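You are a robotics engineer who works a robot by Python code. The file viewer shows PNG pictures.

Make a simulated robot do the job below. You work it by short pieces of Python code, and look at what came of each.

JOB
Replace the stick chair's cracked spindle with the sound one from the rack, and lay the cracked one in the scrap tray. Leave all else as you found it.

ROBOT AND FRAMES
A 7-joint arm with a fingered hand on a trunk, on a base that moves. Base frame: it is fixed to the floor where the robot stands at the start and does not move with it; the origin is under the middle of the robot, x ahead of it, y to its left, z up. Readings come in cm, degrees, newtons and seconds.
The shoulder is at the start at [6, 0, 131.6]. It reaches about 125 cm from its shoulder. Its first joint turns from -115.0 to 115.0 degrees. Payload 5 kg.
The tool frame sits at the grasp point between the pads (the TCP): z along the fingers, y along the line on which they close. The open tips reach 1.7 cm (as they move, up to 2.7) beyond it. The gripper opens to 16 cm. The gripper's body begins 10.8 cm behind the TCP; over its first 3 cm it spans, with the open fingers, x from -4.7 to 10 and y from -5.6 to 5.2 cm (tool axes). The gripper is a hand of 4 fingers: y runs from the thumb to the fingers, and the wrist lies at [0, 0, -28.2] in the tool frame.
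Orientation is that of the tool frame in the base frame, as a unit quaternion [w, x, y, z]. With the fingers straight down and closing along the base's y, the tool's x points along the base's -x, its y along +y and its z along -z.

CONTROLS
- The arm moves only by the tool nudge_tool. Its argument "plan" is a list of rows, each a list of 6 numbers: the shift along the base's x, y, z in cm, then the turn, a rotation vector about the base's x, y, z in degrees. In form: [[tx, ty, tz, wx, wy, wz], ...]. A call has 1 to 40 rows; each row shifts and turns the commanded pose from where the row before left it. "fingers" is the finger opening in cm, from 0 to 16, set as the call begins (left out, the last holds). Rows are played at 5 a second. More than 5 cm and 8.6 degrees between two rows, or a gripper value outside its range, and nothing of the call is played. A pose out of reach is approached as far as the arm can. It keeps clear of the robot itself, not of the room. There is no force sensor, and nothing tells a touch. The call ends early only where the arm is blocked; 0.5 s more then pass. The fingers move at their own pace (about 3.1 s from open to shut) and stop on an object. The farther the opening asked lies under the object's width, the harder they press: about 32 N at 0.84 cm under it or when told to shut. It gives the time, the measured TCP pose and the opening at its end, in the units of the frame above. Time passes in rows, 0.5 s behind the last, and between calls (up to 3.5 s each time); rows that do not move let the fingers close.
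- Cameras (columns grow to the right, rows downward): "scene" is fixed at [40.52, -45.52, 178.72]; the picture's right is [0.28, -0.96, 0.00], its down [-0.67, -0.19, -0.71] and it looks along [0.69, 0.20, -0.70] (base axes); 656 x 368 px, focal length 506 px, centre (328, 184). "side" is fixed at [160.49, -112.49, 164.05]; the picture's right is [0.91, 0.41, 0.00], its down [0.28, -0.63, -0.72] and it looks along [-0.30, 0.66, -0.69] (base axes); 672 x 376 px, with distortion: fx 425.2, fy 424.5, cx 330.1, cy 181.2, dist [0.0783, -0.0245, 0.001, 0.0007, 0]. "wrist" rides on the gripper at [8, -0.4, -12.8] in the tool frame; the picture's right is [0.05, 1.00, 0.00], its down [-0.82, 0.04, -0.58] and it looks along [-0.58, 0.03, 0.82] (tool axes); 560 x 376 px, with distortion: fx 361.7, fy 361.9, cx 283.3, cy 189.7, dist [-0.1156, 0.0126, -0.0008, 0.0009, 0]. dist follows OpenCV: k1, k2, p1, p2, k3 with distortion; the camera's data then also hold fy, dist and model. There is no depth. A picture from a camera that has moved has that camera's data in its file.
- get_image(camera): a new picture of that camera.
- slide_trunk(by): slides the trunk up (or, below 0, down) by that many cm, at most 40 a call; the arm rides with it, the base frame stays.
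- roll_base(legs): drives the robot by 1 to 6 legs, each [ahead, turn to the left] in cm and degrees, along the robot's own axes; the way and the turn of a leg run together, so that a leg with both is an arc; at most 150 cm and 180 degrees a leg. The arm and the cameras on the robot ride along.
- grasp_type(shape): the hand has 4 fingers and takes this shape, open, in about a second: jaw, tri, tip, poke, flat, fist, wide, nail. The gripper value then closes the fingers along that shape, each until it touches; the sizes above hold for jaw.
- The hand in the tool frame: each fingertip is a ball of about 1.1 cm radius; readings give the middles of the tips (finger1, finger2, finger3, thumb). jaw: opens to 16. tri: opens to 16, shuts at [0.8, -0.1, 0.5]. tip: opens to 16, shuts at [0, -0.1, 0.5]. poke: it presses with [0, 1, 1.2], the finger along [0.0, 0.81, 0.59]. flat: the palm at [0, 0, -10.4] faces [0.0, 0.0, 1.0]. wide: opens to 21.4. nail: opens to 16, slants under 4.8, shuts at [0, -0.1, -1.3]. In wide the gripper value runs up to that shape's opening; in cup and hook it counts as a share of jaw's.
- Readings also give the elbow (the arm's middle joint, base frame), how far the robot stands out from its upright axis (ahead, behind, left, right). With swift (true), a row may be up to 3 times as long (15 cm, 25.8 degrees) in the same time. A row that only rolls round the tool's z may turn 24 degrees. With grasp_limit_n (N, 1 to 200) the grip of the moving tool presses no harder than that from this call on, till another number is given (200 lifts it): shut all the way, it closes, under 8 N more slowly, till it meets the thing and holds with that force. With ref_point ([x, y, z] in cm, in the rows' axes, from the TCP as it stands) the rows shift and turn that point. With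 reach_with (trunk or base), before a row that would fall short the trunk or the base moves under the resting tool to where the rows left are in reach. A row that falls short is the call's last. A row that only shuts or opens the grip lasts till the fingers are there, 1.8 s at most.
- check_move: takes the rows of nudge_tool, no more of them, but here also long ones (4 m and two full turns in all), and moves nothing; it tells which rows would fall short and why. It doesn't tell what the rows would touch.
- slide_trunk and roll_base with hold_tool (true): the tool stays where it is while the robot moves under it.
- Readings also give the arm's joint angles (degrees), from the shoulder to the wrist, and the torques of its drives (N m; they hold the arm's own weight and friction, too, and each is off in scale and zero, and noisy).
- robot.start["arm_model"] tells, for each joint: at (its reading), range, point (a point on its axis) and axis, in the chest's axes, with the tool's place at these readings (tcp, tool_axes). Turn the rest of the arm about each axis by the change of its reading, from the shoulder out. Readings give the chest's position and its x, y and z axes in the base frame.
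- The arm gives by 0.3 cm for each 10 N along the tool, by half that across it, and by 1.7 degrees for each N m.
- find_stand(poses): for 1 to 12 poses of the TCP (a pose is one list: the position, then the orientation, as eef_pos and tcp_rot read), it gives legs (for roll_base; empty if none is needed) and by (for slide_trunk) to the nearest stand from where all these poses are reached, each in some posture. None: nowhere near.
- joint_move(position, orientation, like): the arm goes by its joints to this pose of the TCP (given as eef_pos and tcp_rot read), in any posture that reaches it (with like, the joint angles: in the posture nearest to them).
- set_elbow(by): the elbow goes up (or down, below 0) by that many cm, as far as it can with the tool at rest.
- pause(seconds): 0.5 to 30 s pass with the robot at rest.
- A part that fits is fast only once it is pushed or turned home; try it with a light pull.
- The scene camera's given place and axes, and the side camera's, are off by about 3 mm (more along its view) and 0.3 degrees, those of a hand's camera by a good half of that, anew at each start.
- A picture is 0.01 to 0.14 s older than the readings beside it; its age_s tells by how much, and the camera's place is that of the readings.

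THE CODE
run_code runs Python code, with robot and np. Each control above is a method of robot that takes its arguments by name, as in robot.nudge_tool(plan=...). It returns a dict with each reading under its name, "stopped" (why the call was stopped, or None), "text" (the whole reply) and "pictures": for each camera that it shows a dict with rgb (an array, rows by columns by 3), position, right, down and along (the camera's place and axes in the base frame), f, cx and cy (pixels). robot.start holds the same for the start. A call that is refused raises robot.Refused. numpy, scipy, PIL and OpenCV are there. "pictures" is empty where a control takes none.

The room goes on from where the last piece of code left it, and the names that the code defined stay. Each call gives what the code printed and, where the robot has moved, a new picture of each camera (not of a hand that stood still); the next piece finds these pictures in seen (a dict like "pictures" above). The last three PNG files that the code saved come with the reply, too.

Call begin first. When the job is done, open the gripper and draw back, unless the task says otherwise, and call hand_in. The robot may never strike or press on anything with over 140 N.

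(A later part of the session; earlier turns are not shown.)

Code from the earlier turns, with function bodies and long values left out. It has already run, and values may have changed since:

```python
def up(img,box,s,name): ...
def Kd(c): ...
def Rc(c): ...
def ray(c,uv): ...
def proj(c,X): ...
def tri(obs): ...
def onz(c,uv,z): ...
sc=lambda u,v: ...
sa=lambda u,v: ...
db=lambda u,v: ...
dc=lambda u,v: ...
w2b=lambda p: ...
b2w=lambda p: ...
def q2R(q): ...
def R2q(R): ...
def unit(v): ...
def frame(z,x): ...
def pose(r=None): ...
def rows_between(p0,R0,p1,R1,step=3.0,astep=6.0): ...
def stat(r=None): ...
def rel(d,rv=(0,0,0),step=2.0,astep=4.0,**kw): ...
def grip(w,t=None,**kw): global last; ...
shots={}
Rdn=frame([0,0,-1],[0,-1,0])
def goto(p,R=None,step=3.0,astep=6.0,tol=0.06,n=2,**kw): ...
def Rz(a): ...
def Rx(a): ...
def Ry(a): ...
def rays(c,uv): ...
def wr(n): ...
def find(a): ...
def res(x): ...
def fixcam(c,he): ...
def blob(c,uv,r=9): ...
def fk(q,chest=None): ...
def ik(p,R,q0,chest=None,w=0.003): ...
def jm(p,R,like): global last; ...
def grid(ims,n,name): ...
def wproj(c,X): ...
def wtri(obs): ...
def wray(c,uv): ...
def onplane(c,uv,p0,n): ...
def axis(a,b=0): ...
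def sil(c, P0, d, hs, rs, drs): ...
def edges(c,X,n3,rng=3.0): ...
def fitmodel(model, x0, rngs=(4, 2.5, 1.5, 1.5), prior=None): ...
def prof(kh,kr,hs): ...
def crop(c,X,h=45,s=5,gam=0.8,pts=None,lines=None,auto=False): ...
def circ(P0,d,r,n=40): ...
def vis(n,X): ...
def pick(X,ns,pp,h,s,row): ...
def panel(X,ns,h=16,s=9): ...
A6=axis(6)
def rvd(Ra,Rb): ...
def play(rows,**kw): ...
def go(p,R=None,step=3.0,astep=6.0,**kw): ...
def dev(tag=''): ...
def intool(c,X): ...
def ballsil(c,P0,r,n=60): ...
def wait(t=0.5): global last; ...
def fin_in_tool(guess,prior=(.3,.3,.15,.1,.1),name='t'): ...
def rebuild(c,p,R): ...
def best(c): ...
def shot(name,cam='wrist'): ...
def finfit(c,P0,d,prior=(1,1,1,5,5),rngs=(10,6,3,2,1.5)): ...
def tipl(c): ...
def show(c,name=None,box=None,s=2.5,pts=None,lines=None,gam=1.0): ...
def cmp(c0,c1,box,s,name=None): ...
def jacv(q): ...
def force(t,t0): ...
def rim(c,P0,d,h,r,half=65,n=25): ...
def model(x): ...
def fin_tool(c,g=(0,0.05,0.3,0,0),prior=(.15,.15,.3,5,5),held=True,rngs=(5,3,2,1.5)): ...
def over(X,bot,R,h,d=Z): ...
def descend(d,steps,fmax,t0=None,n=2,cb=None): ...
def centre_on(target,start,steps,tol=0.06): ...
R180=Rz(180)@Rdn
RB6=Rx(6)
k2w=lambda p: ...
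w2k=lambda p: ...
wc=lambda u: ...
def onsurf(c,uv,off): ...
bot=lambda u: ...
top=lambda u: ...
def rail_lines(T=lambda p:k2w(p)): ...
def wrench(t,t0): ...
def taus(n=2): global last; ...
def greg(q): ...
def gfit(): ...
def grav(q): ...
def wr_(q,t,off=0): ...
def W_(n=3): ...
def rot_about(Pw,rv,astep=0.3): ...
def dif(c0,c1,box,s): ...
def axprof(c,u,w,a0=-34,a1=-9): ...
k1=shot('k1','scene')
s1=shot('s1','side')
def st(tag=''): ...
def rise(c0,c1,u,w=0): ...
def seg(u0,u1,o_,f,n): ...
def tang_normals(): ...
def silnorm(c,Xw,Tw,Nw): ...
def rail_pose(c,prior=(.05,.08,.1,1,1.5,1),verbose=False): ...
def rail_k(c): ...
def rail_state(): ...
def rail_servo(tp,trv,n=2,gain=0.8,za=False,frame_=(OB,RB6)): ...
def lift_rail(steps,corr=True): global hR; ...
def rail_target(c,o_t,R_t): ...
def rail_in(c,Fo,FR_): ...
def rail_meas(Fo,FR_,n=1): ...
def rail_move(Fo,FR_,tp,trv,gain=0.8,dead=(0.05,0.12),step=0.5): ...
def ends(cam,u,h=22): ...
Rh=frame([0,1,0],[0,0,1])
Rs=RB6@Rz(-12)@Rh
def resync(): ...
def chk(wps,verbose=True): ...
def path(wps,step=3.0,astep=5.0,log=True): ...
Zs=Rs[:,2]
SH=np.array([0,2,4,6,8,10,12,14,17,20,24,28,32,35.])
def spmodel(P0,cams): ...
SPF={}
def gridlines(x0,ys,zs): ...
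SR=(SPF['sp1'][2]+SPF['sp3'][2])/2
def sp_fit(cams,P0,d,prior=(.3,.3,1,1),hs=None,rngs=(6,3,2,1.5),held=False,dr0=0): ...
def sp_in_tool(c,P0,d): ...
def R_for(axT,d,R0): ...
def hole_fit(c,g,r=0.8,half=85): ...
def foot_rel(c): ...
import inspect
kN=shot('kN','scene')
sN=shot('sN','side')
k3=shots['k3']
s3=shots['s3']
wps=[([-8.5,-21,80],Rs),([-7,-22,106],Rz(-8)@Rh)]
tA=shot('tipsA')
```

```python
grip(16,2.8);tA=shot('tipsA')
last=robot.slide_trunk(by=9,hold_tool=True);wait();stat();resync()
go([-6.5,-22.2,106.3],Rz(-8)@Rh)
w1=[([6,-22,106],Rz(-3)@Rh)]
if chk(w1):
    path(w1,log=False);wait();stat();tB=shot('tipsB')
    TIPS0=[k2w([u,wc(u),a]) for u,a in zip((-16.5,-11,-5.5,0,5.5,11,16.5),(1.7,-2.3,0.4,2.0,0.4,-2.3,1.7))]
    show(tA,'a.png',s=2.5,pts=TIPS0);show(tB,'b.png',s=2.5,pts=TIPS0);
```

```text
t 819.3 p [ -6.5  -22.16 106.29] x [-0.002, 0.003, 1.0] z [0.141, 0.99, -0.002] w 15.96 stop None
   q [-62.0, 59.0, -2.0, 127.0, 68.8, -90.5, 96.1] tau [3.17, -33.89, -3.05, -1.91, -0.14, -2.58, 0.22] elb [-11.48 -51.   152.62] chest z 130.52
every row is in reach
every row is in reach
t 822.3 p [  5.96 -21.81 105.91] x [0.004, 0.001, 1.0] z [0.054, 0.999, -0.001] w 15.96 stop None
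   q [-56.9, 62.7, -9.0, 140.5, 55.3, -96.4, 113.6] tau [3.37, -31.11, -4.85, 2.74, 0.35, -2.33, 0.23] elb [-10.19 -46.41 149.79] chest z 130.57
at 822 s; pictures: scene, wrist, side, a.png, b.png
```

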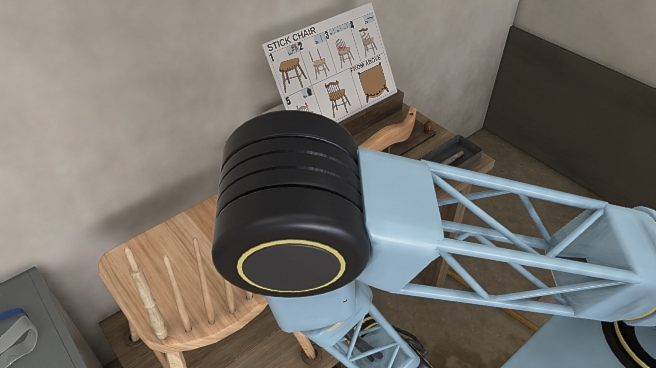

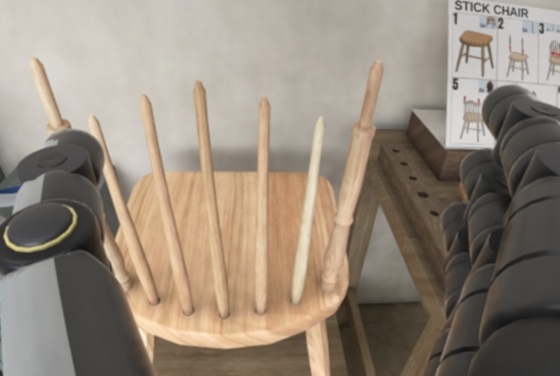

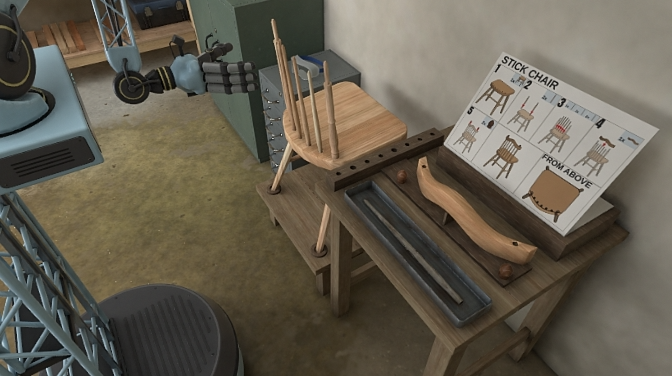

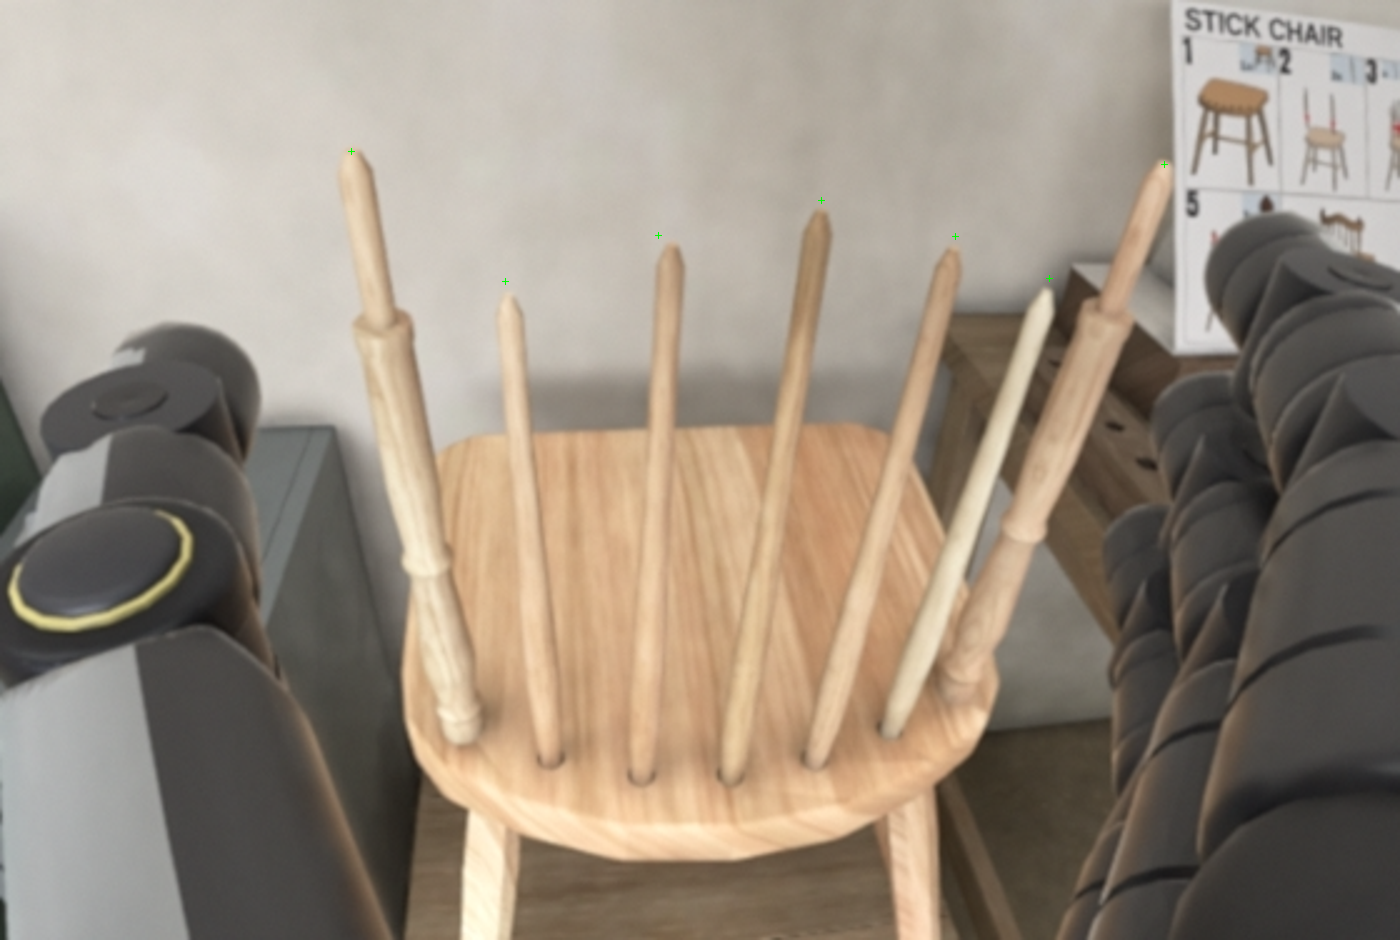

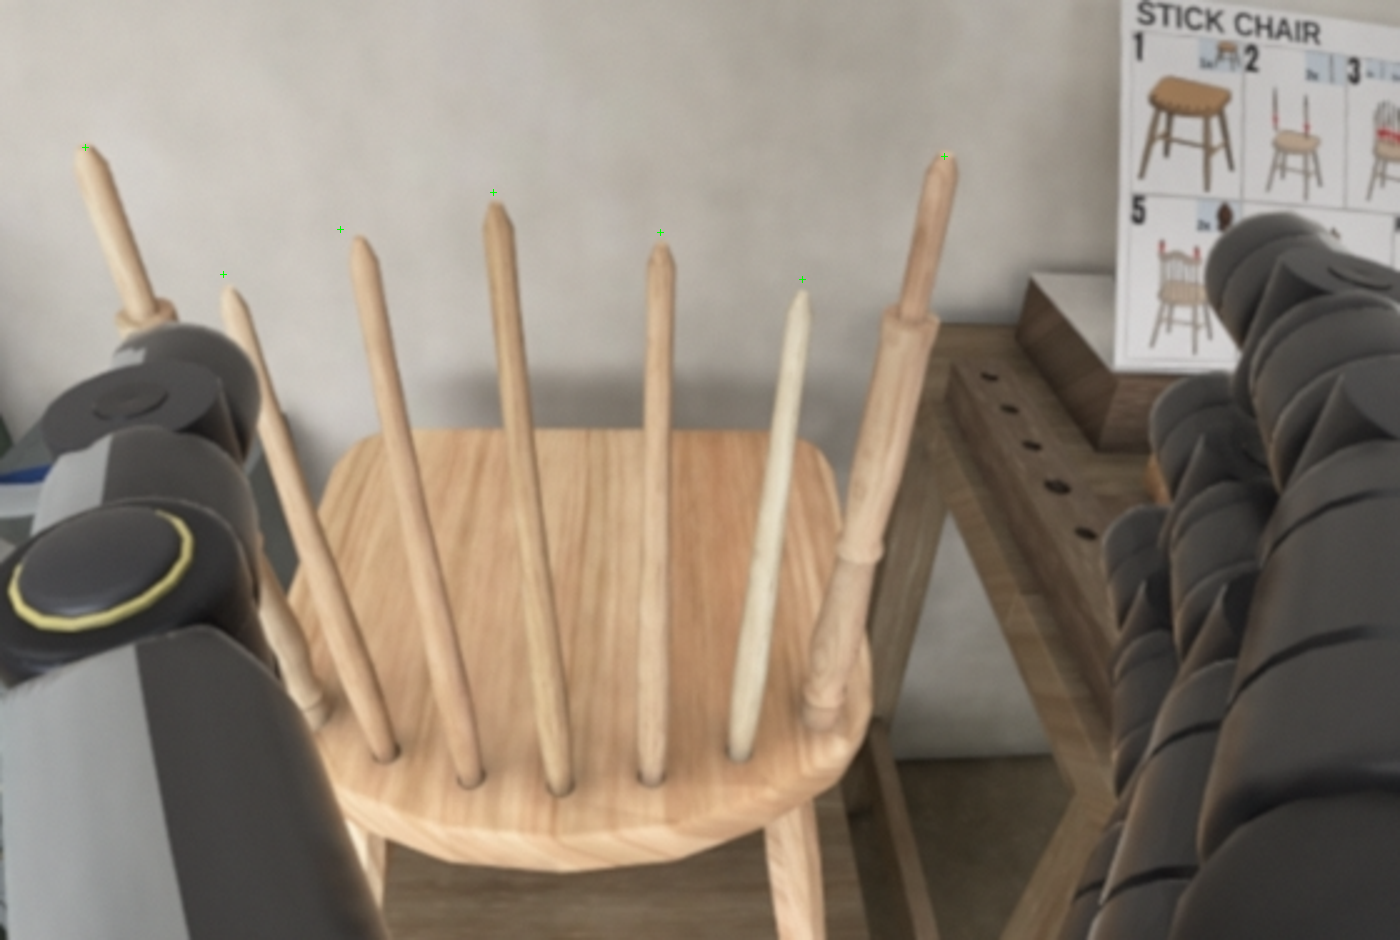

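```python
def tipfit(cams,T0,r0=0.55,L=6.0,prior=(.4,.4,.4),shape=None,ret=False):
    # cone tip: r=rt at top, r0 at lc below
    rt,lc=shape or (0.25,0.9)
    hs=np.r_[np.arange(-L,-1.2,0.35),np.arange(-0.75,-0.1,0.15)]
    r,dr=prof([-20,-lc,0],[r0,r0,rt],hs)
    def m(x):
        out=[]
        for c in cams:
            P=T0+RB6@x[:3];X,n3,ok=sil(c,P,A6,hs,r,dr);out.append((c,X,n3,ok))
            o=b2w(c['position']);w=P-o;e=unit(w-A6*(w@A6));  # far rim of the top
            Xt=np.array([P+e*rt]*3)+np.outer([-0.08,0,0.08],np.cross(e,A6));out.append((c,Xt,np.array([unit(A6+e*0.3)]*3),np.ones(3,bool)))
        return out
    x,sd,md,n=fitmodel(m,np.zeros(3),rngs=(6,4,2.5,1.5),prior=prior)
    if ret: return T0+RB6@x,sd,md,m(x)
    return T0+RB6@x,sd,md
UU=(-16.5,-11,-5.5,0,5.5,11,16.5)
px={'A':[(355,152),(510,296),(672,245),(819,211),(951,249),(1047,289),(1164,163)],'B':[(87,147),(230,286),(360,237),(496,203),(661,243),(802,291),(946,154)]}
TP=[];ims=[]
for i,u in enumerate(UU):
    X,e=wtri([(tA,np.array(px['A'][i])/2.5),(tB,np.array(px['B'][i])/2.5)])
    T,sd,md,mm=tipfit([tA,tB],X,r0=0.65 if abs(u)>16 else 0.55,L=5,ret=True);TP.append(T)
    print(u,'tri',w2k(X)-[u,wc(u),0],'fit',w2k(T)-[u,wc(u),0],sd,round(md,2))
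    ims.append(crop(tA,T,16,8,pts=np.vstack([q[1] for q in mm if q[0] is tA]))[0])
for i,u in enumerate(UU): ims.append(crop(tB,TP[i],16,8)[0])
grid(ims,7,'a.png')
```

```text
-16.5 tri [ 0.17 -0.14  1.73] fit [ 0.06 -0.11  1.78] [0.01 0.03 0.02] 0.2
-11 tri [ 0.13 -0.01 -2.87] fit [ 0.14 -0.22 -2.98] [0.01 0.03 0.02] 0.15
-5.5 tri [ 0.55  0.28 -0.1 ] fit [ 0.5   0.18 -0.08] [0.01 0.02 0.02] 0.16
0 tri [0.04 0.19 1.52] fit [0.06 0.   1.51] [0.01 0.02 0.02] 0.2
5.5 tri [ 0.05  0.21 -0.19] fit [ 0.1   0.1  -0.26] [0.01 0.03 0.03] 0.2
11 tri [ 0.07  0.01 -2.82] fit [ 0.25  0.18 -3.08] [0.02 0.04 0.02] 0.2
16.5 tri [0.15 0.24 1.67] fit [ 0.01 -0.29  1.92] [0.02 0.04 0.02] 0.22
at 822 s; pictures: a.png
```

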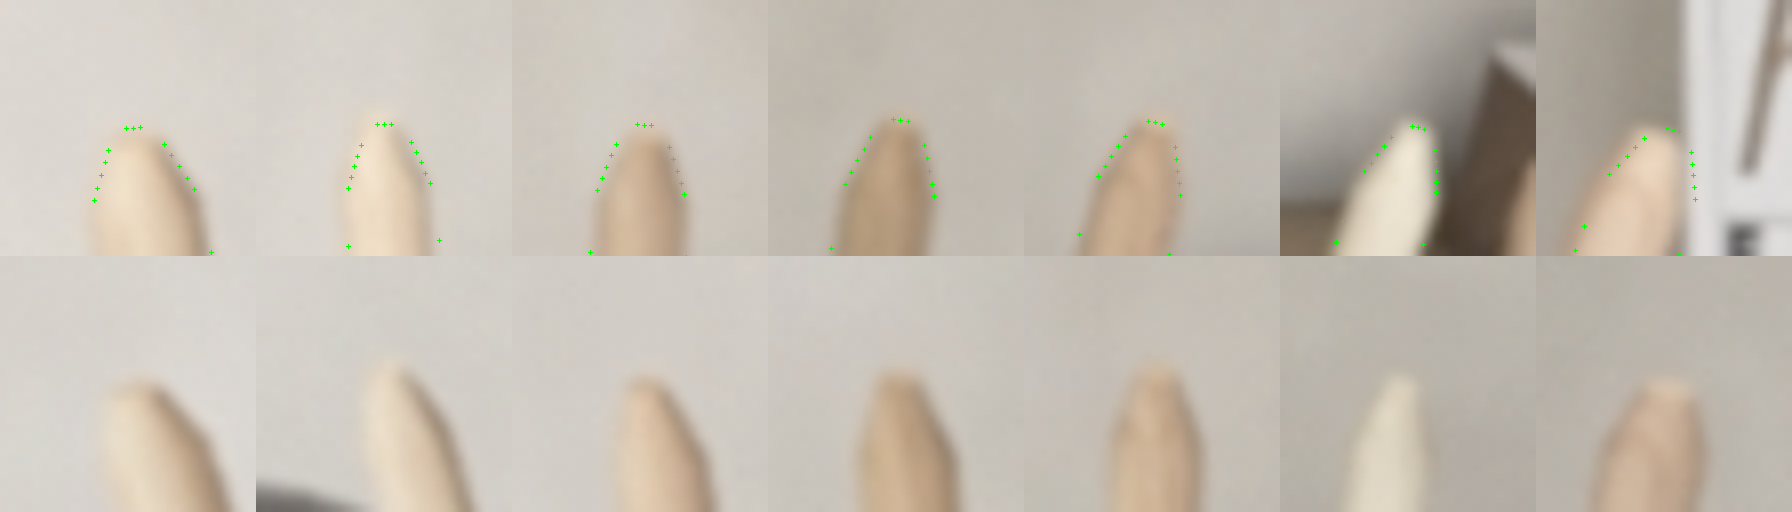

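```python
cmp(k1,kN,(110,155,300,345),3.2,'a.png');cmp(s1,sN,(255,10,355,170),5,'b.png');cmp(shots['kfree'],kN,(110,155,300,345),3.2,'c.png');
print(SPF)
```

```text
{'sp2': (array([-5.84, -1.  , 67.13]), array([ 0.  , -0.1 ,  0.99]), array([0.72, 0.76, 0.86, 0.91, 0.96, 0.96, 0.91, 0.88, 0.79, 0.67, 0.58, 0.56, 0.51, 0.55])), 'sp3': (array([-0.08, -1.82, 67.07]), array([ 0.  , -0.11,  0.99]), array([0.33, 0.79, 0.88, 0.9 , 0.95, 0.93, 0.9 , 0.85, 0.78, 0.67, 0.64, 0.61, 0.54, 0.55])), 'sp1': (array([-11.1 ,   0.39,  67.31]), array([ 0.  , -0.11,  0.99]), array([0.68, 0.78, 0.86, 0.9 , 0.95, 0.92, 0.89, 0.85, 0.77, 0.68, 0.63, 0.58, 0.6 , 0.55]))}
at 822 s; pictures: a.png, b.png, c.png
```

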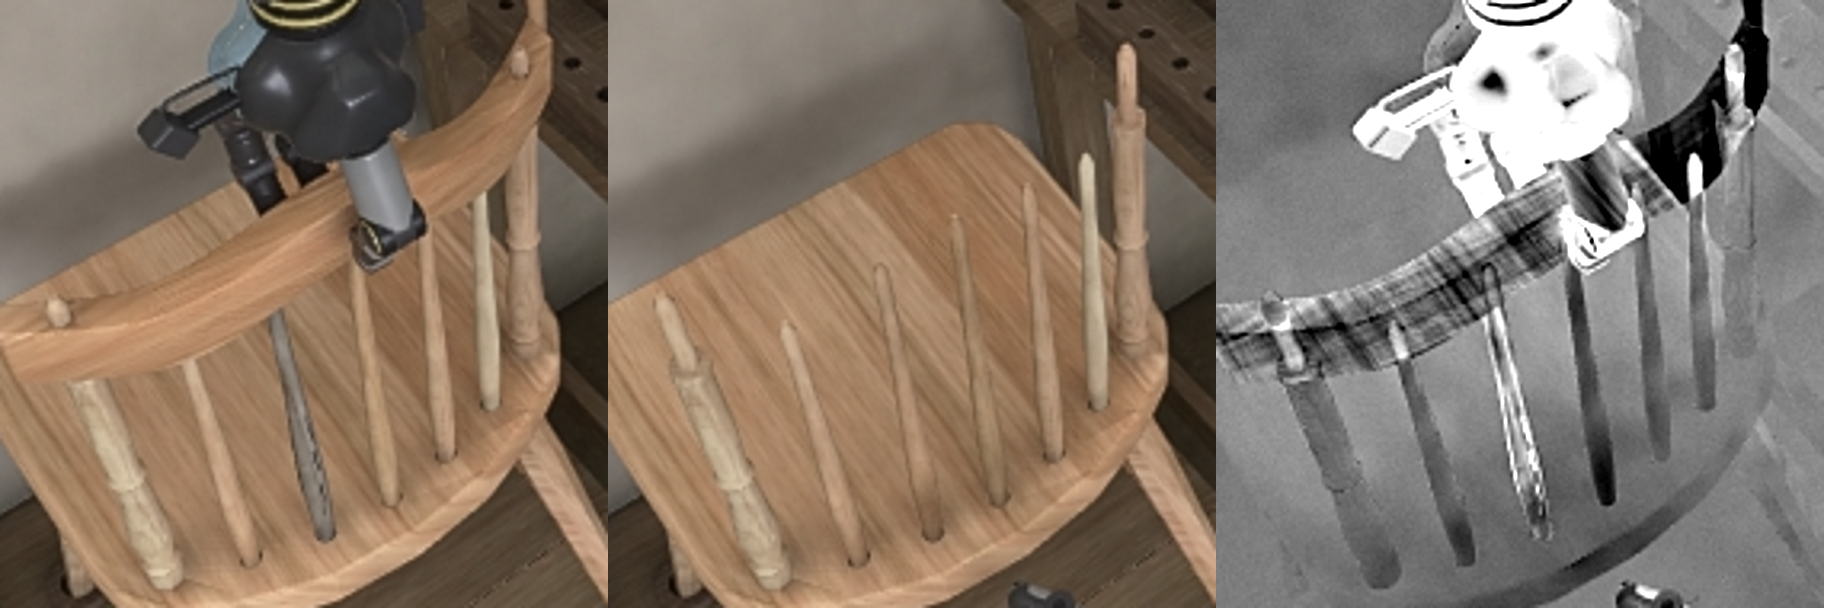

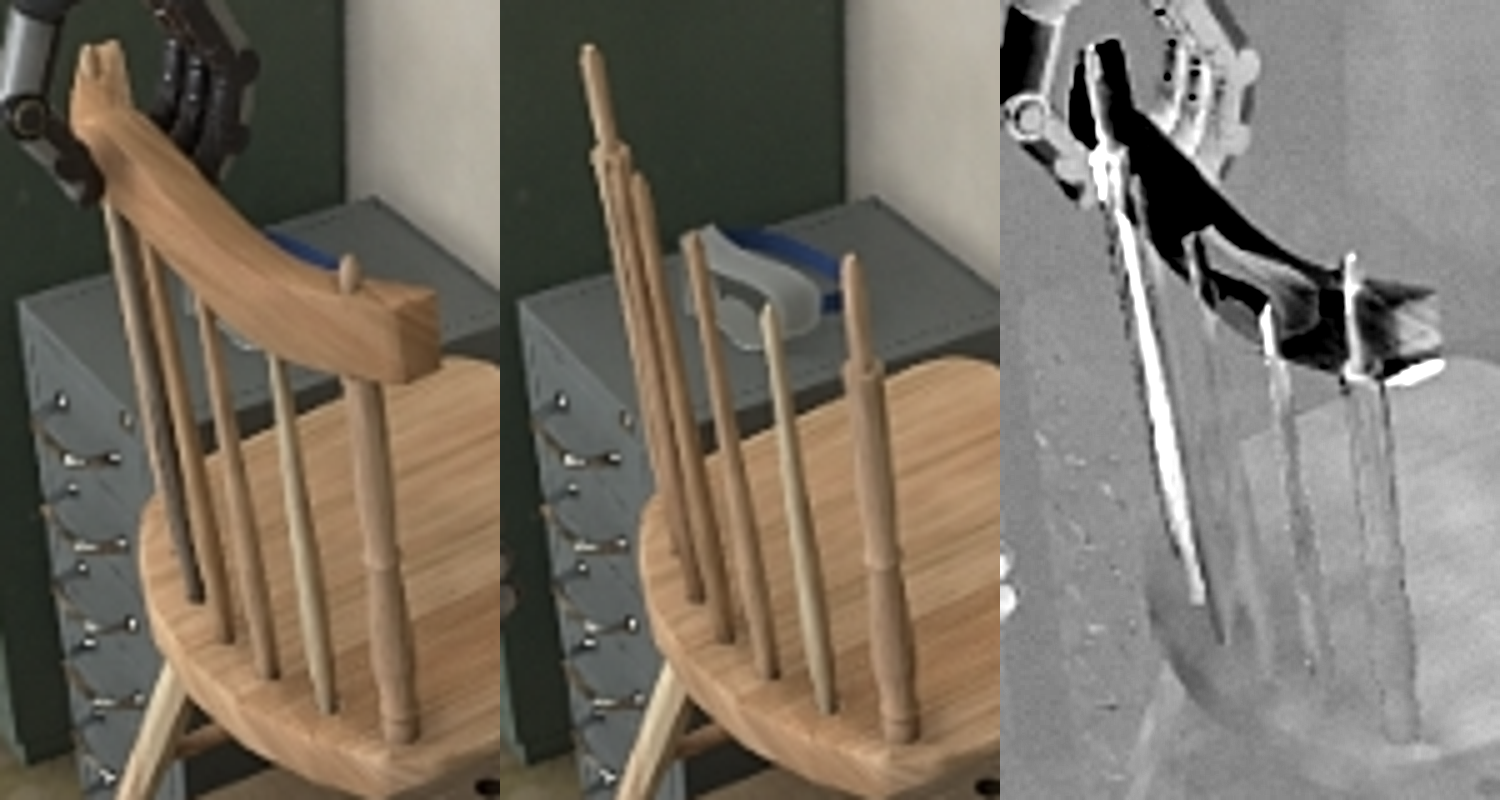

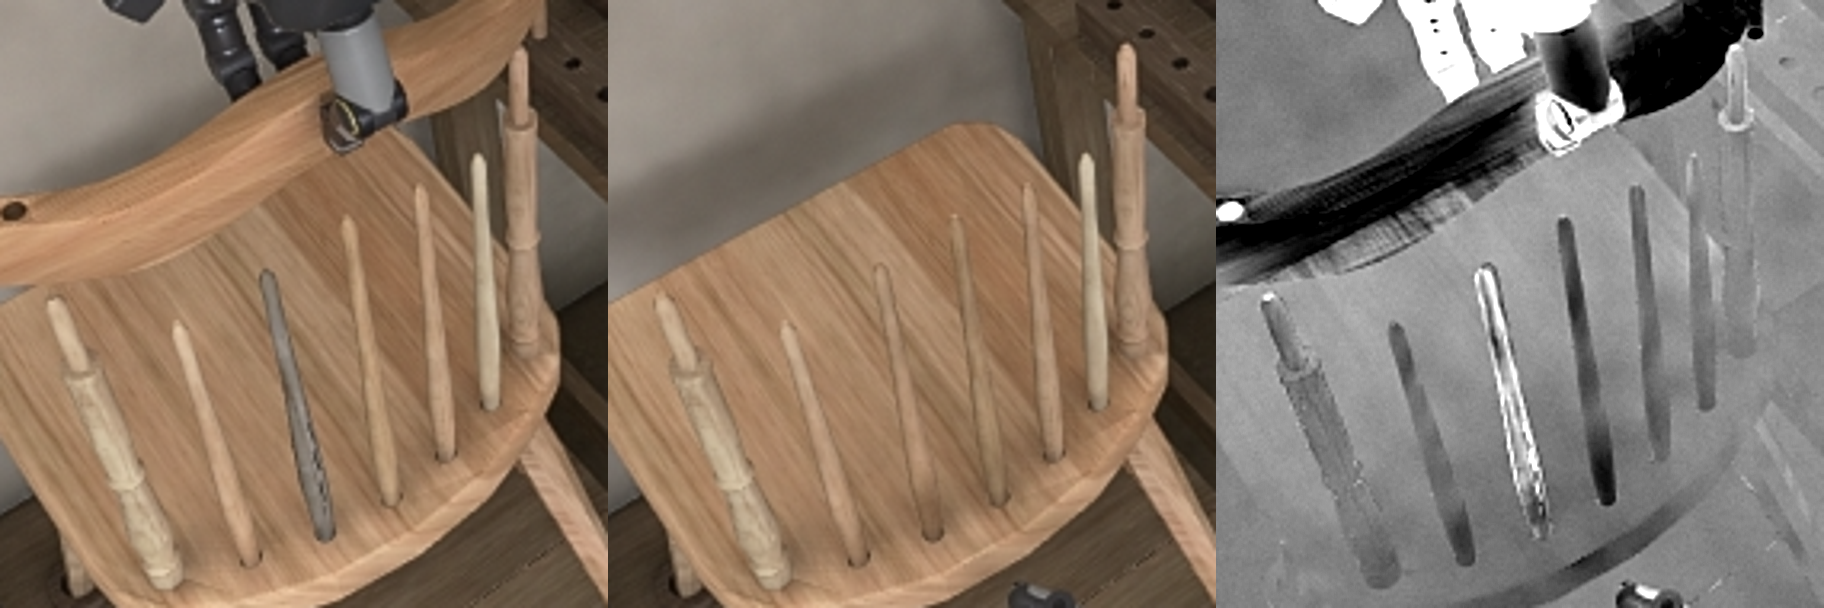

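```python
Tn=k2w([-5.5+0.08,wc(-5.5),-0.2])   # nominal tip
Pg=Tn-A6*4.6-Zs*0.55
wps=[(Pg-Zs*12,Rs)]
print(chk(wps+[(Pg,Rs)]))
grip(3.0,2.5)
path(wps,log=False);wait();stat();dev()
c=shot('t');show(c,'a.png',s=2,pts=[Tn,Pg+Zs*0.55])
```

```text
every row is in reach
True
every row is in reach
t 830.5 p [ -8.07 -16.23  96.45] x [0.002, -0.103, 0.995] z [0.203, 0.974, 0.101] w 3.11 stop None
   q [-59.2, 74.7, -3.5, 108.7, 70.3, -93.9, 95.8] tau [3.28, -37.93, -4.0, -2.07, -0.29, -2.57, 0.26] elb [-14.12 -46.7  139.92] chest z 130.62
 p [ -8.07 -16.23  96.45] dev [0.16 0.13 0.02] rot [-0.06  0.09  0.27] w 3.11 tau [3.28, -37.93, -4.0, -2.07, -0.29, -2.57, 0.26]
at 831 s; pictures: scene, wrist, side, a.png
```

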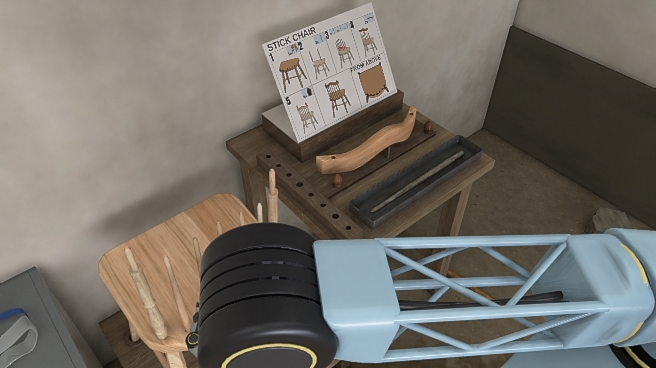

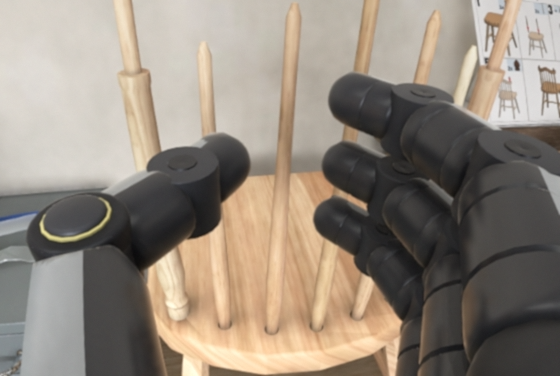

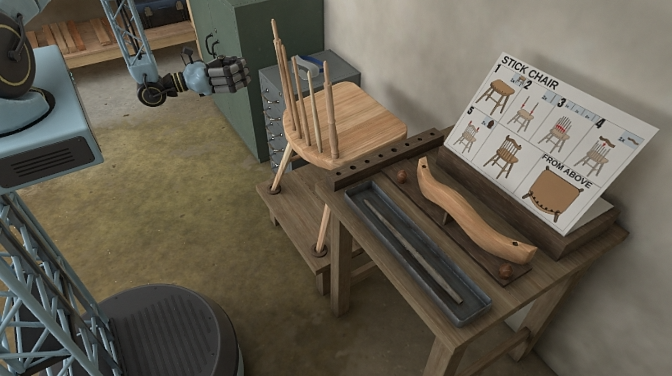

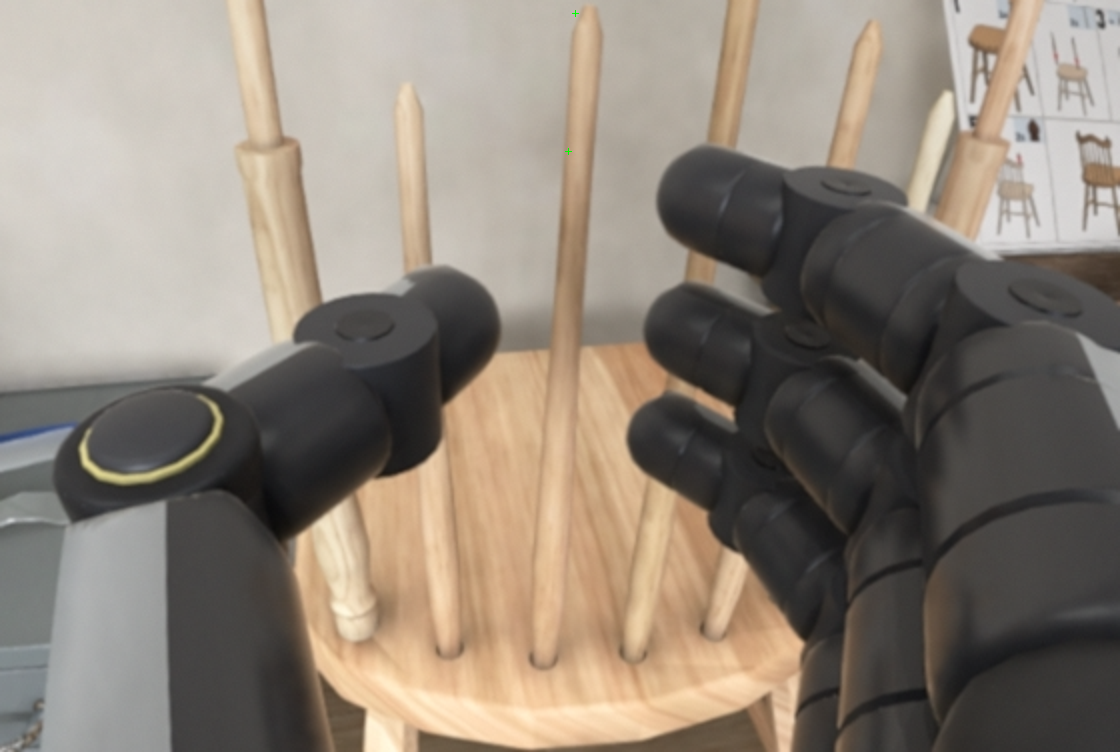

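```python
def sp_off(c,a0=-9,a1=-0.0):
    # lateral offset (tool y) of the spindle's top from nominal; w fixed
    hs=np.arange(-3.0,-1.0,0.15) if c['pose'][0][1]>-8 else np.arange(-6,-1.2,0.3)
    r=np.full(len(hs),0.55);dr=0*r;Y=RB6[:,0]
    def m(x):
        X,n3,ok=sil(c,Tn+Y*x[0],A6,hs,r+x[1],dr);uv=wproj(c,X);ok&=(uv[:,1]>4);return [(c,X,n3,ok)]
    x,sd,md,n=fitmodel(m,np.array([0.2,0.]),rngs=(12,8,4,2),prior=(.5,.05));c['sil']=m(x)[0][1];return x,md,n
print(sp_off(c))
t0=taus(3)
go(Pg-Zs*4,step=1.5);go(Pg,step=0.6);wait();dev();c=shot('t');print(sp_off(c),last['fingertips'])
grip(2.1,0.7);c=shot('t');print(sp_off(c),last['fingertips'],last['width'])
show(c,'a.png',s=2,pts=c['sil'])
```

```text
(array([ 0.43, -0.01]), np.float64(0.2113602638196155), 34)
 p [-5.77 -4.58 97.59] dev [-0.03  0.1  -0.06] rot [-0.02  0.16  0.2 ] w 3.11 tau [3.59, -39.22, -6.6, -4.52, -0.32, -2.67, 0.24]
(array([ 0.31, -0.03]), np.float64(0.1399370803273846), 30) [[3.0, 2.52, 0.57], [0.01, 2.63, 0.54], [-3.06, 2.51, 0.55], [0.02, -2.81, 0.37]]
(array([ 0.31, -0.03]), np.float64(0.12263906823834579), 30) [[3.02, 2.11, 0.75], [-0.06, 2.04, 0.58], [-3.07, 2.12, 0.7], [0.1, -2.28, 0.37]] 2.12
at 838 s; pictures: scene, wrist, side, a.png
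```

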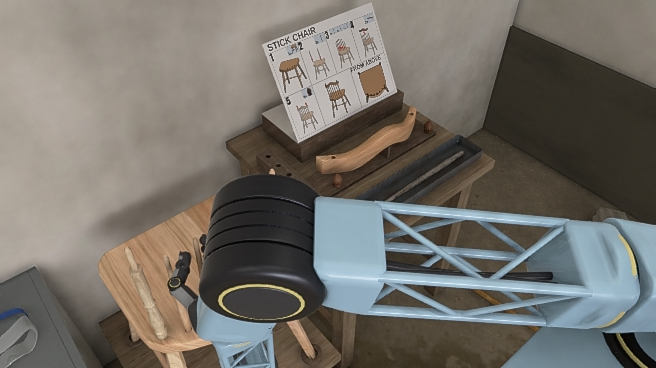

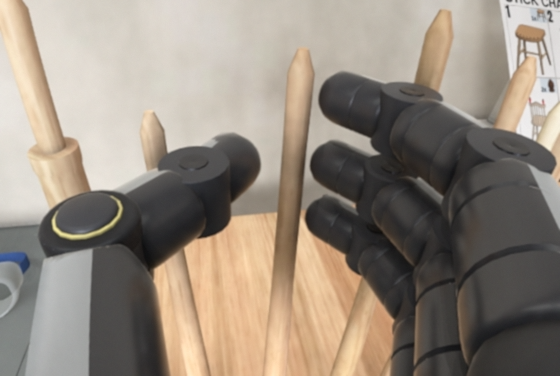

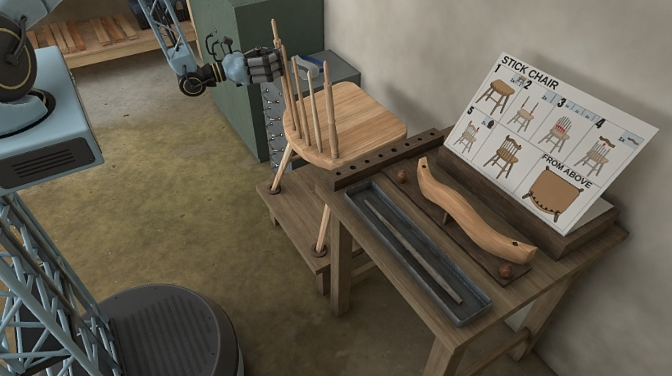

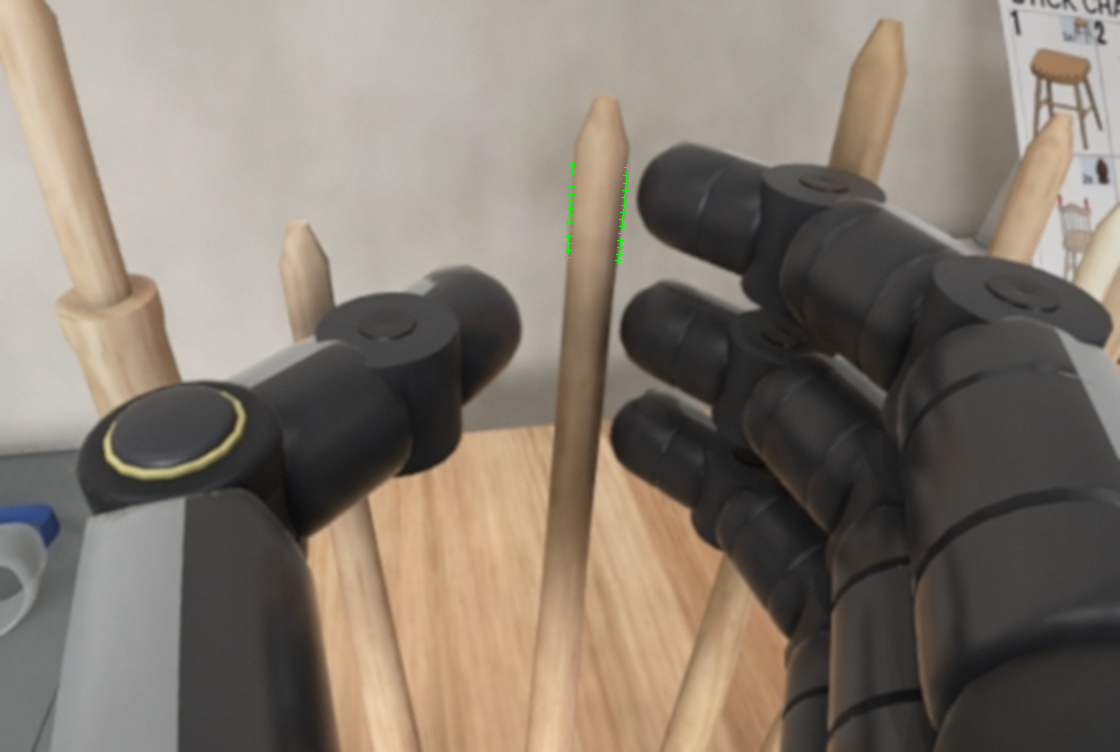

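```python
t0=taus(3);Ys=Rs[:,1]
for s_ in [0.2,0.15,0.12,0.12,0.1]:
    rel(-Ys*s_,step=0.06);F_=force(taus(2),t0);c=shot('t');x,md,n=sp_off(c);print(s_,x,'F',F_)
    if x[0]<0.0 or np.linalg.norm(F_[:2])>3: break
rel(Ys*0.45,step=0.1);wait();c=shot('t');print(sp_off(c))
show(c,'a.png',s=2,pts=c['sil'])
```

```text
0.2 [0.34 0.02] F [-0.04  0.16  0.07]
0.15 [0.2  0.03] F [-0.19 -0.15 -0.04]
0.12 [ 0.02 -0.03] F [-0.15  0.4   0.02]
0.12 [ 0.01 -0.03] F [-0.09  0.25  0.17]
0.1 [-0.2   0.05] F [-0.21  0.17 -0.04]
(array([0.06, 0.28]), np.float64(0.20797503397359193), 21)
at 850 s; pictures: scene, wrist, side, a.png
```

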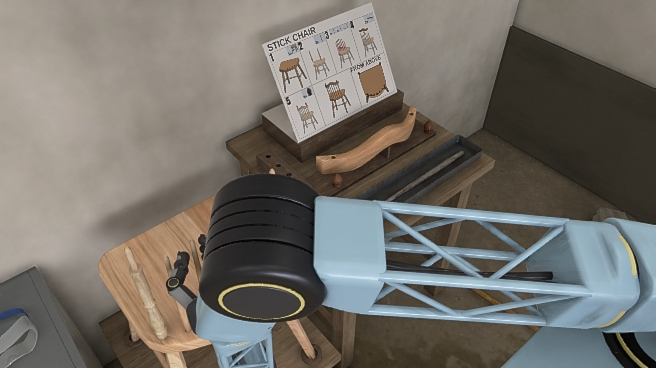

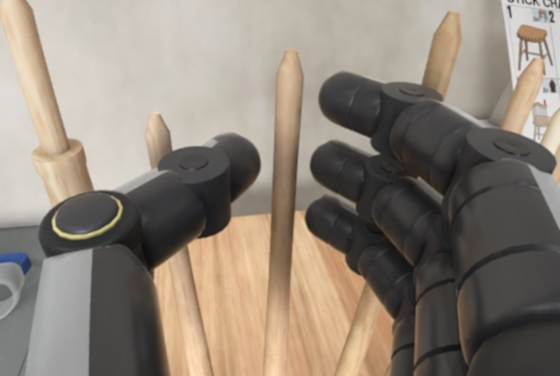

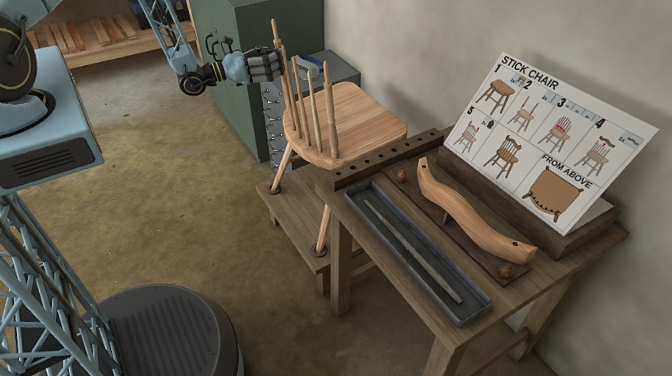

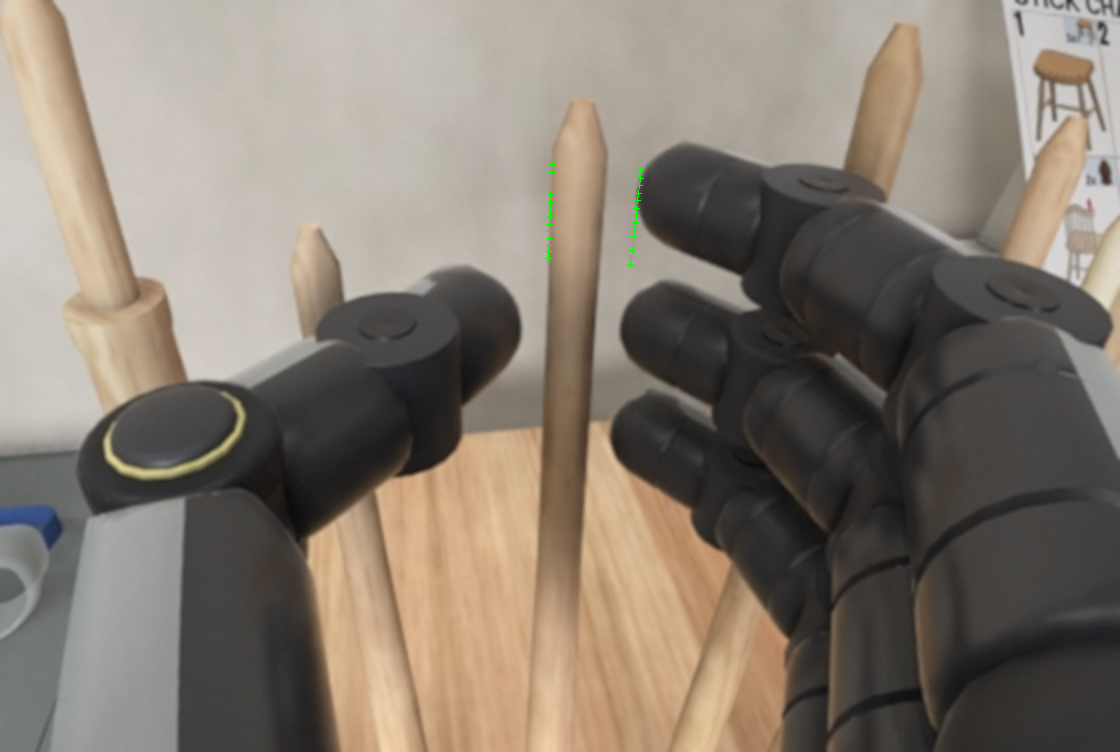

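```python
def off1(c,T,g,r0=0.53,hs=np.arange(-3.0,-1.15,0.12),rngs=(6,4,2)):
    r=np.full(len(hs),r0);dr=0*r;Y=RB6[:,0]
    def m(x):
        X,n3,ok=sil(c,T+Y*x[0],A6,hs,r,dr);uv=wproj(c,X);ok&=(uv[:,1]>4);return [(c,X,n3,ok)]
    x,sd,md,n=fitmodel(m,np.array([g]),rngs=rngs,prior=(.5,));c['sil']=m(x)[0][1];return float(x[0]),round(float(md),2),n
PLt=k2w([-16.5+0.08,-0.1,1.75])
def relo(c,g):
    b=off1(c,PLt,0,0.65,np.arange(-4.5,-1.5,0.2));a=off1(c,Tn,g);print('   new',a,'post',b);return a[0]
g=relo(c,-0.25)
for s_ in [0.4,0.15,0.1,0.08,0.08,0.08,0.08]:
    rel(Ys*s_,step=0.08);wait();c=shot('t');g=relo(c,g)
    if g>-0.07: break
rel(-Ys*0.45,step=0.1);wait();c=shot('t');g=relo(c,g)
show(c,'a.png',s=2,pts=np.vstack([c['sil'],Tn]))
```

```text
new (-0.26152068567530856, 0.19, 33) post (-0.07375807358877573, 0.16, 31)
   new (-0.3347722293442007, 0.27, 33) post (-0.11086377153112678, 0.12, 26)
   new (-0.09353175789079621, 0.24, 33) post (-0.0157797470003123, 0.11, 23)
   new (-0.04090083627719101, 0.28, 33) post (6.574908103668102e-05, 0.1, 23)
   new (-0.0451970712113784, 0.17, 33) post (-0.01813244800435986, 0.09, 28)
at 856 s; pictures: scene, wrist, side, a.png
```

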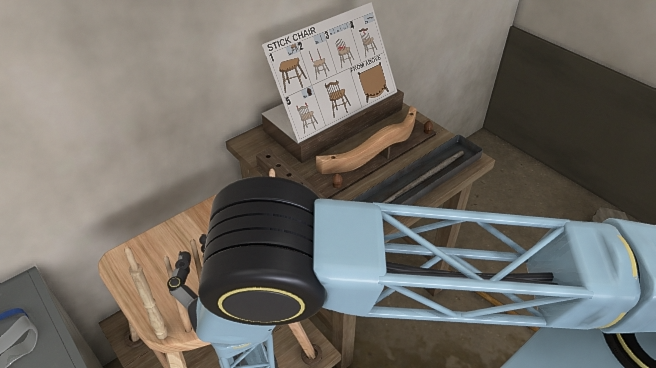

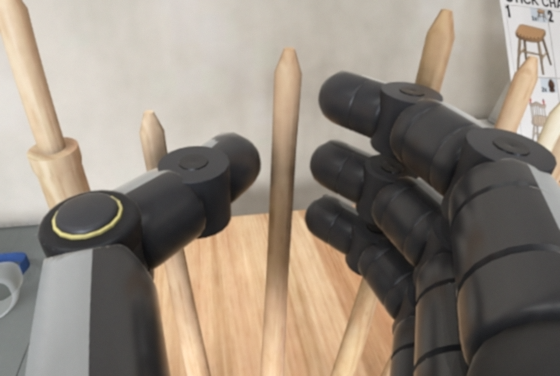

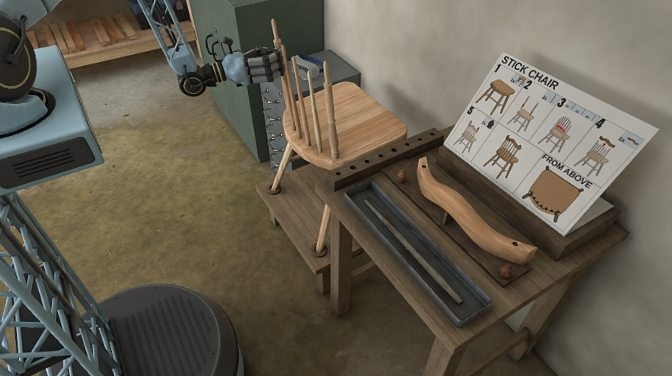

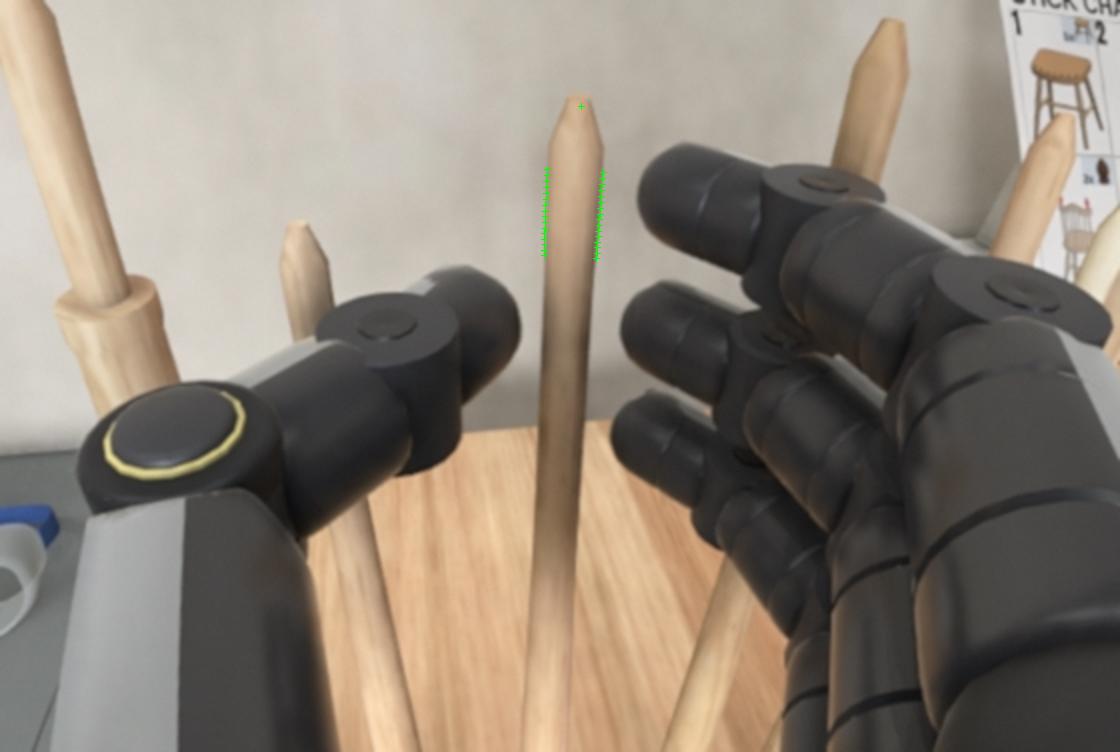

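```python
rel(-Zs*4,step=0.6);rel(-Zs*10,step=2);wait();stat()
wps=[([10,-21,94],RB6@Rz(-5)@Rh),([30,-18,97],Rz(-3)@Rh),([48,-8,100],Rz(-18)@Rh),([50,-6,102],Rz(-18)@Rx(45)@R180),([50,-6,104],Rz(-18)@R180),([66,-4,102],Rz(-140)@Rdn),([63,0,102],Rz(-90)@Rdn)]
for n in range(1,len(wps)+1): print(n,end=' ');chk(wps[:n])
print(R180,Rdn)
```

```text
t 860.2 p [ -8.66 -18.05  96.16] x [0.001, -0.105, 0.995] z [0.207, 0.973, 0.102] w 2.12 stop None
   q [-60.3, 74.9, -2.6, 109.4, 71.7, -94.9, 96.2] tau [3.55, -36.98, -3.57, -2.66, -0.24, -2.59, 0.24] elb [-14.8  -47.48 139.44] chest z 130.7
1 every row is in reach
2 every row is in reach
3 every row is in reach
4 every row is in reach
5 would fall short: row 11 (row 11: joint 7 at its end (1 is at the shoulder); short by 0.2 cm and 4.0 degrees; another posture of the arm reaches the last pose; with reach_with the robot looks for a place from which the rows are in reach)
6 would fall short: row 11 (row 11: joint 7 at its end (1 is at the shoulder); short by 0.2 cm and 4.0 degrees; another posture of the arm reaches the last pose; with reach_with the robot looks for a place from which the rows are in reach)
7 would fall short: row 11 (row 11: joint 7 at its end (1 is at the shoulder); short by 0.2 cm and 4.0 degrees; another posture of the arm reaches the last pose; with reach_with the robot looks for a place from which the rows are in reach)
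[[ 0.  1.  0.]
 [ 1. -0.  0.]
 [ 0.  0. -1.]] [[ 0. -1.  0.]
 [-1. -0.  0.]
 [ 0. -0. -1.]]
at 860 s; pictures: scene, wrist, side
```

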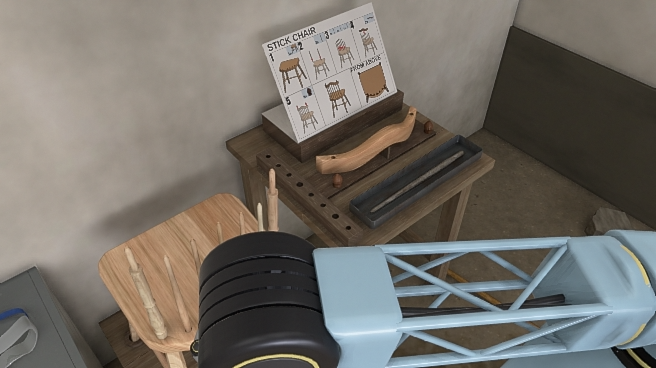

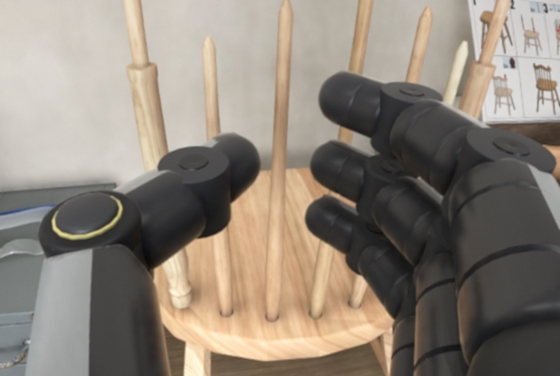

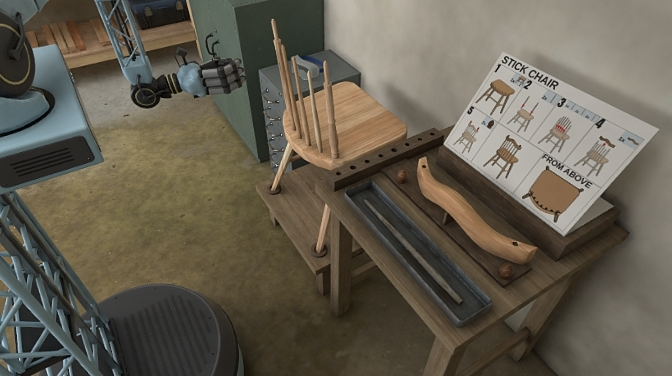

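```python
base_=[([10,-21,97],RB6@Rz(-5)@Rh),([30,-18,103],Rz(-3)@Rh),([48,-8,107],Rz(-18)@Rh)]
for nm,w in {'up9':[([50,-6,109],Rz(-18)@Rx(45)@R180),([50,-6,111],Rz(-18)@R180),([66,-4,109],Rz(-140)@Rdn),([63,0,104],Rz(-90)@Rdn)],
 'v2':[([52,-6,107],Rz(-12)@Rx(45)@R180),([56,-6,107],Rz(15)@R180),([64,-4,107],Rz(-130)@Rdn),([63,0,104],Rz(-90)@Rdn)]}.items():
    print(nm,end=' ');chk(base_+w)
```

```text
up9 every row is in reach
v2 would fall short: row 12, 13, 14, 15, 16 (row 12: joint 7 at its end (1 is at the shoulder); short by 0.2 cm and 4.0 degrees; another posture of the arm reaches the last pose; with reach_with the robot looks for a place from which the rows are in reach)
at 860 s; pictures: scene, wrist, side
```

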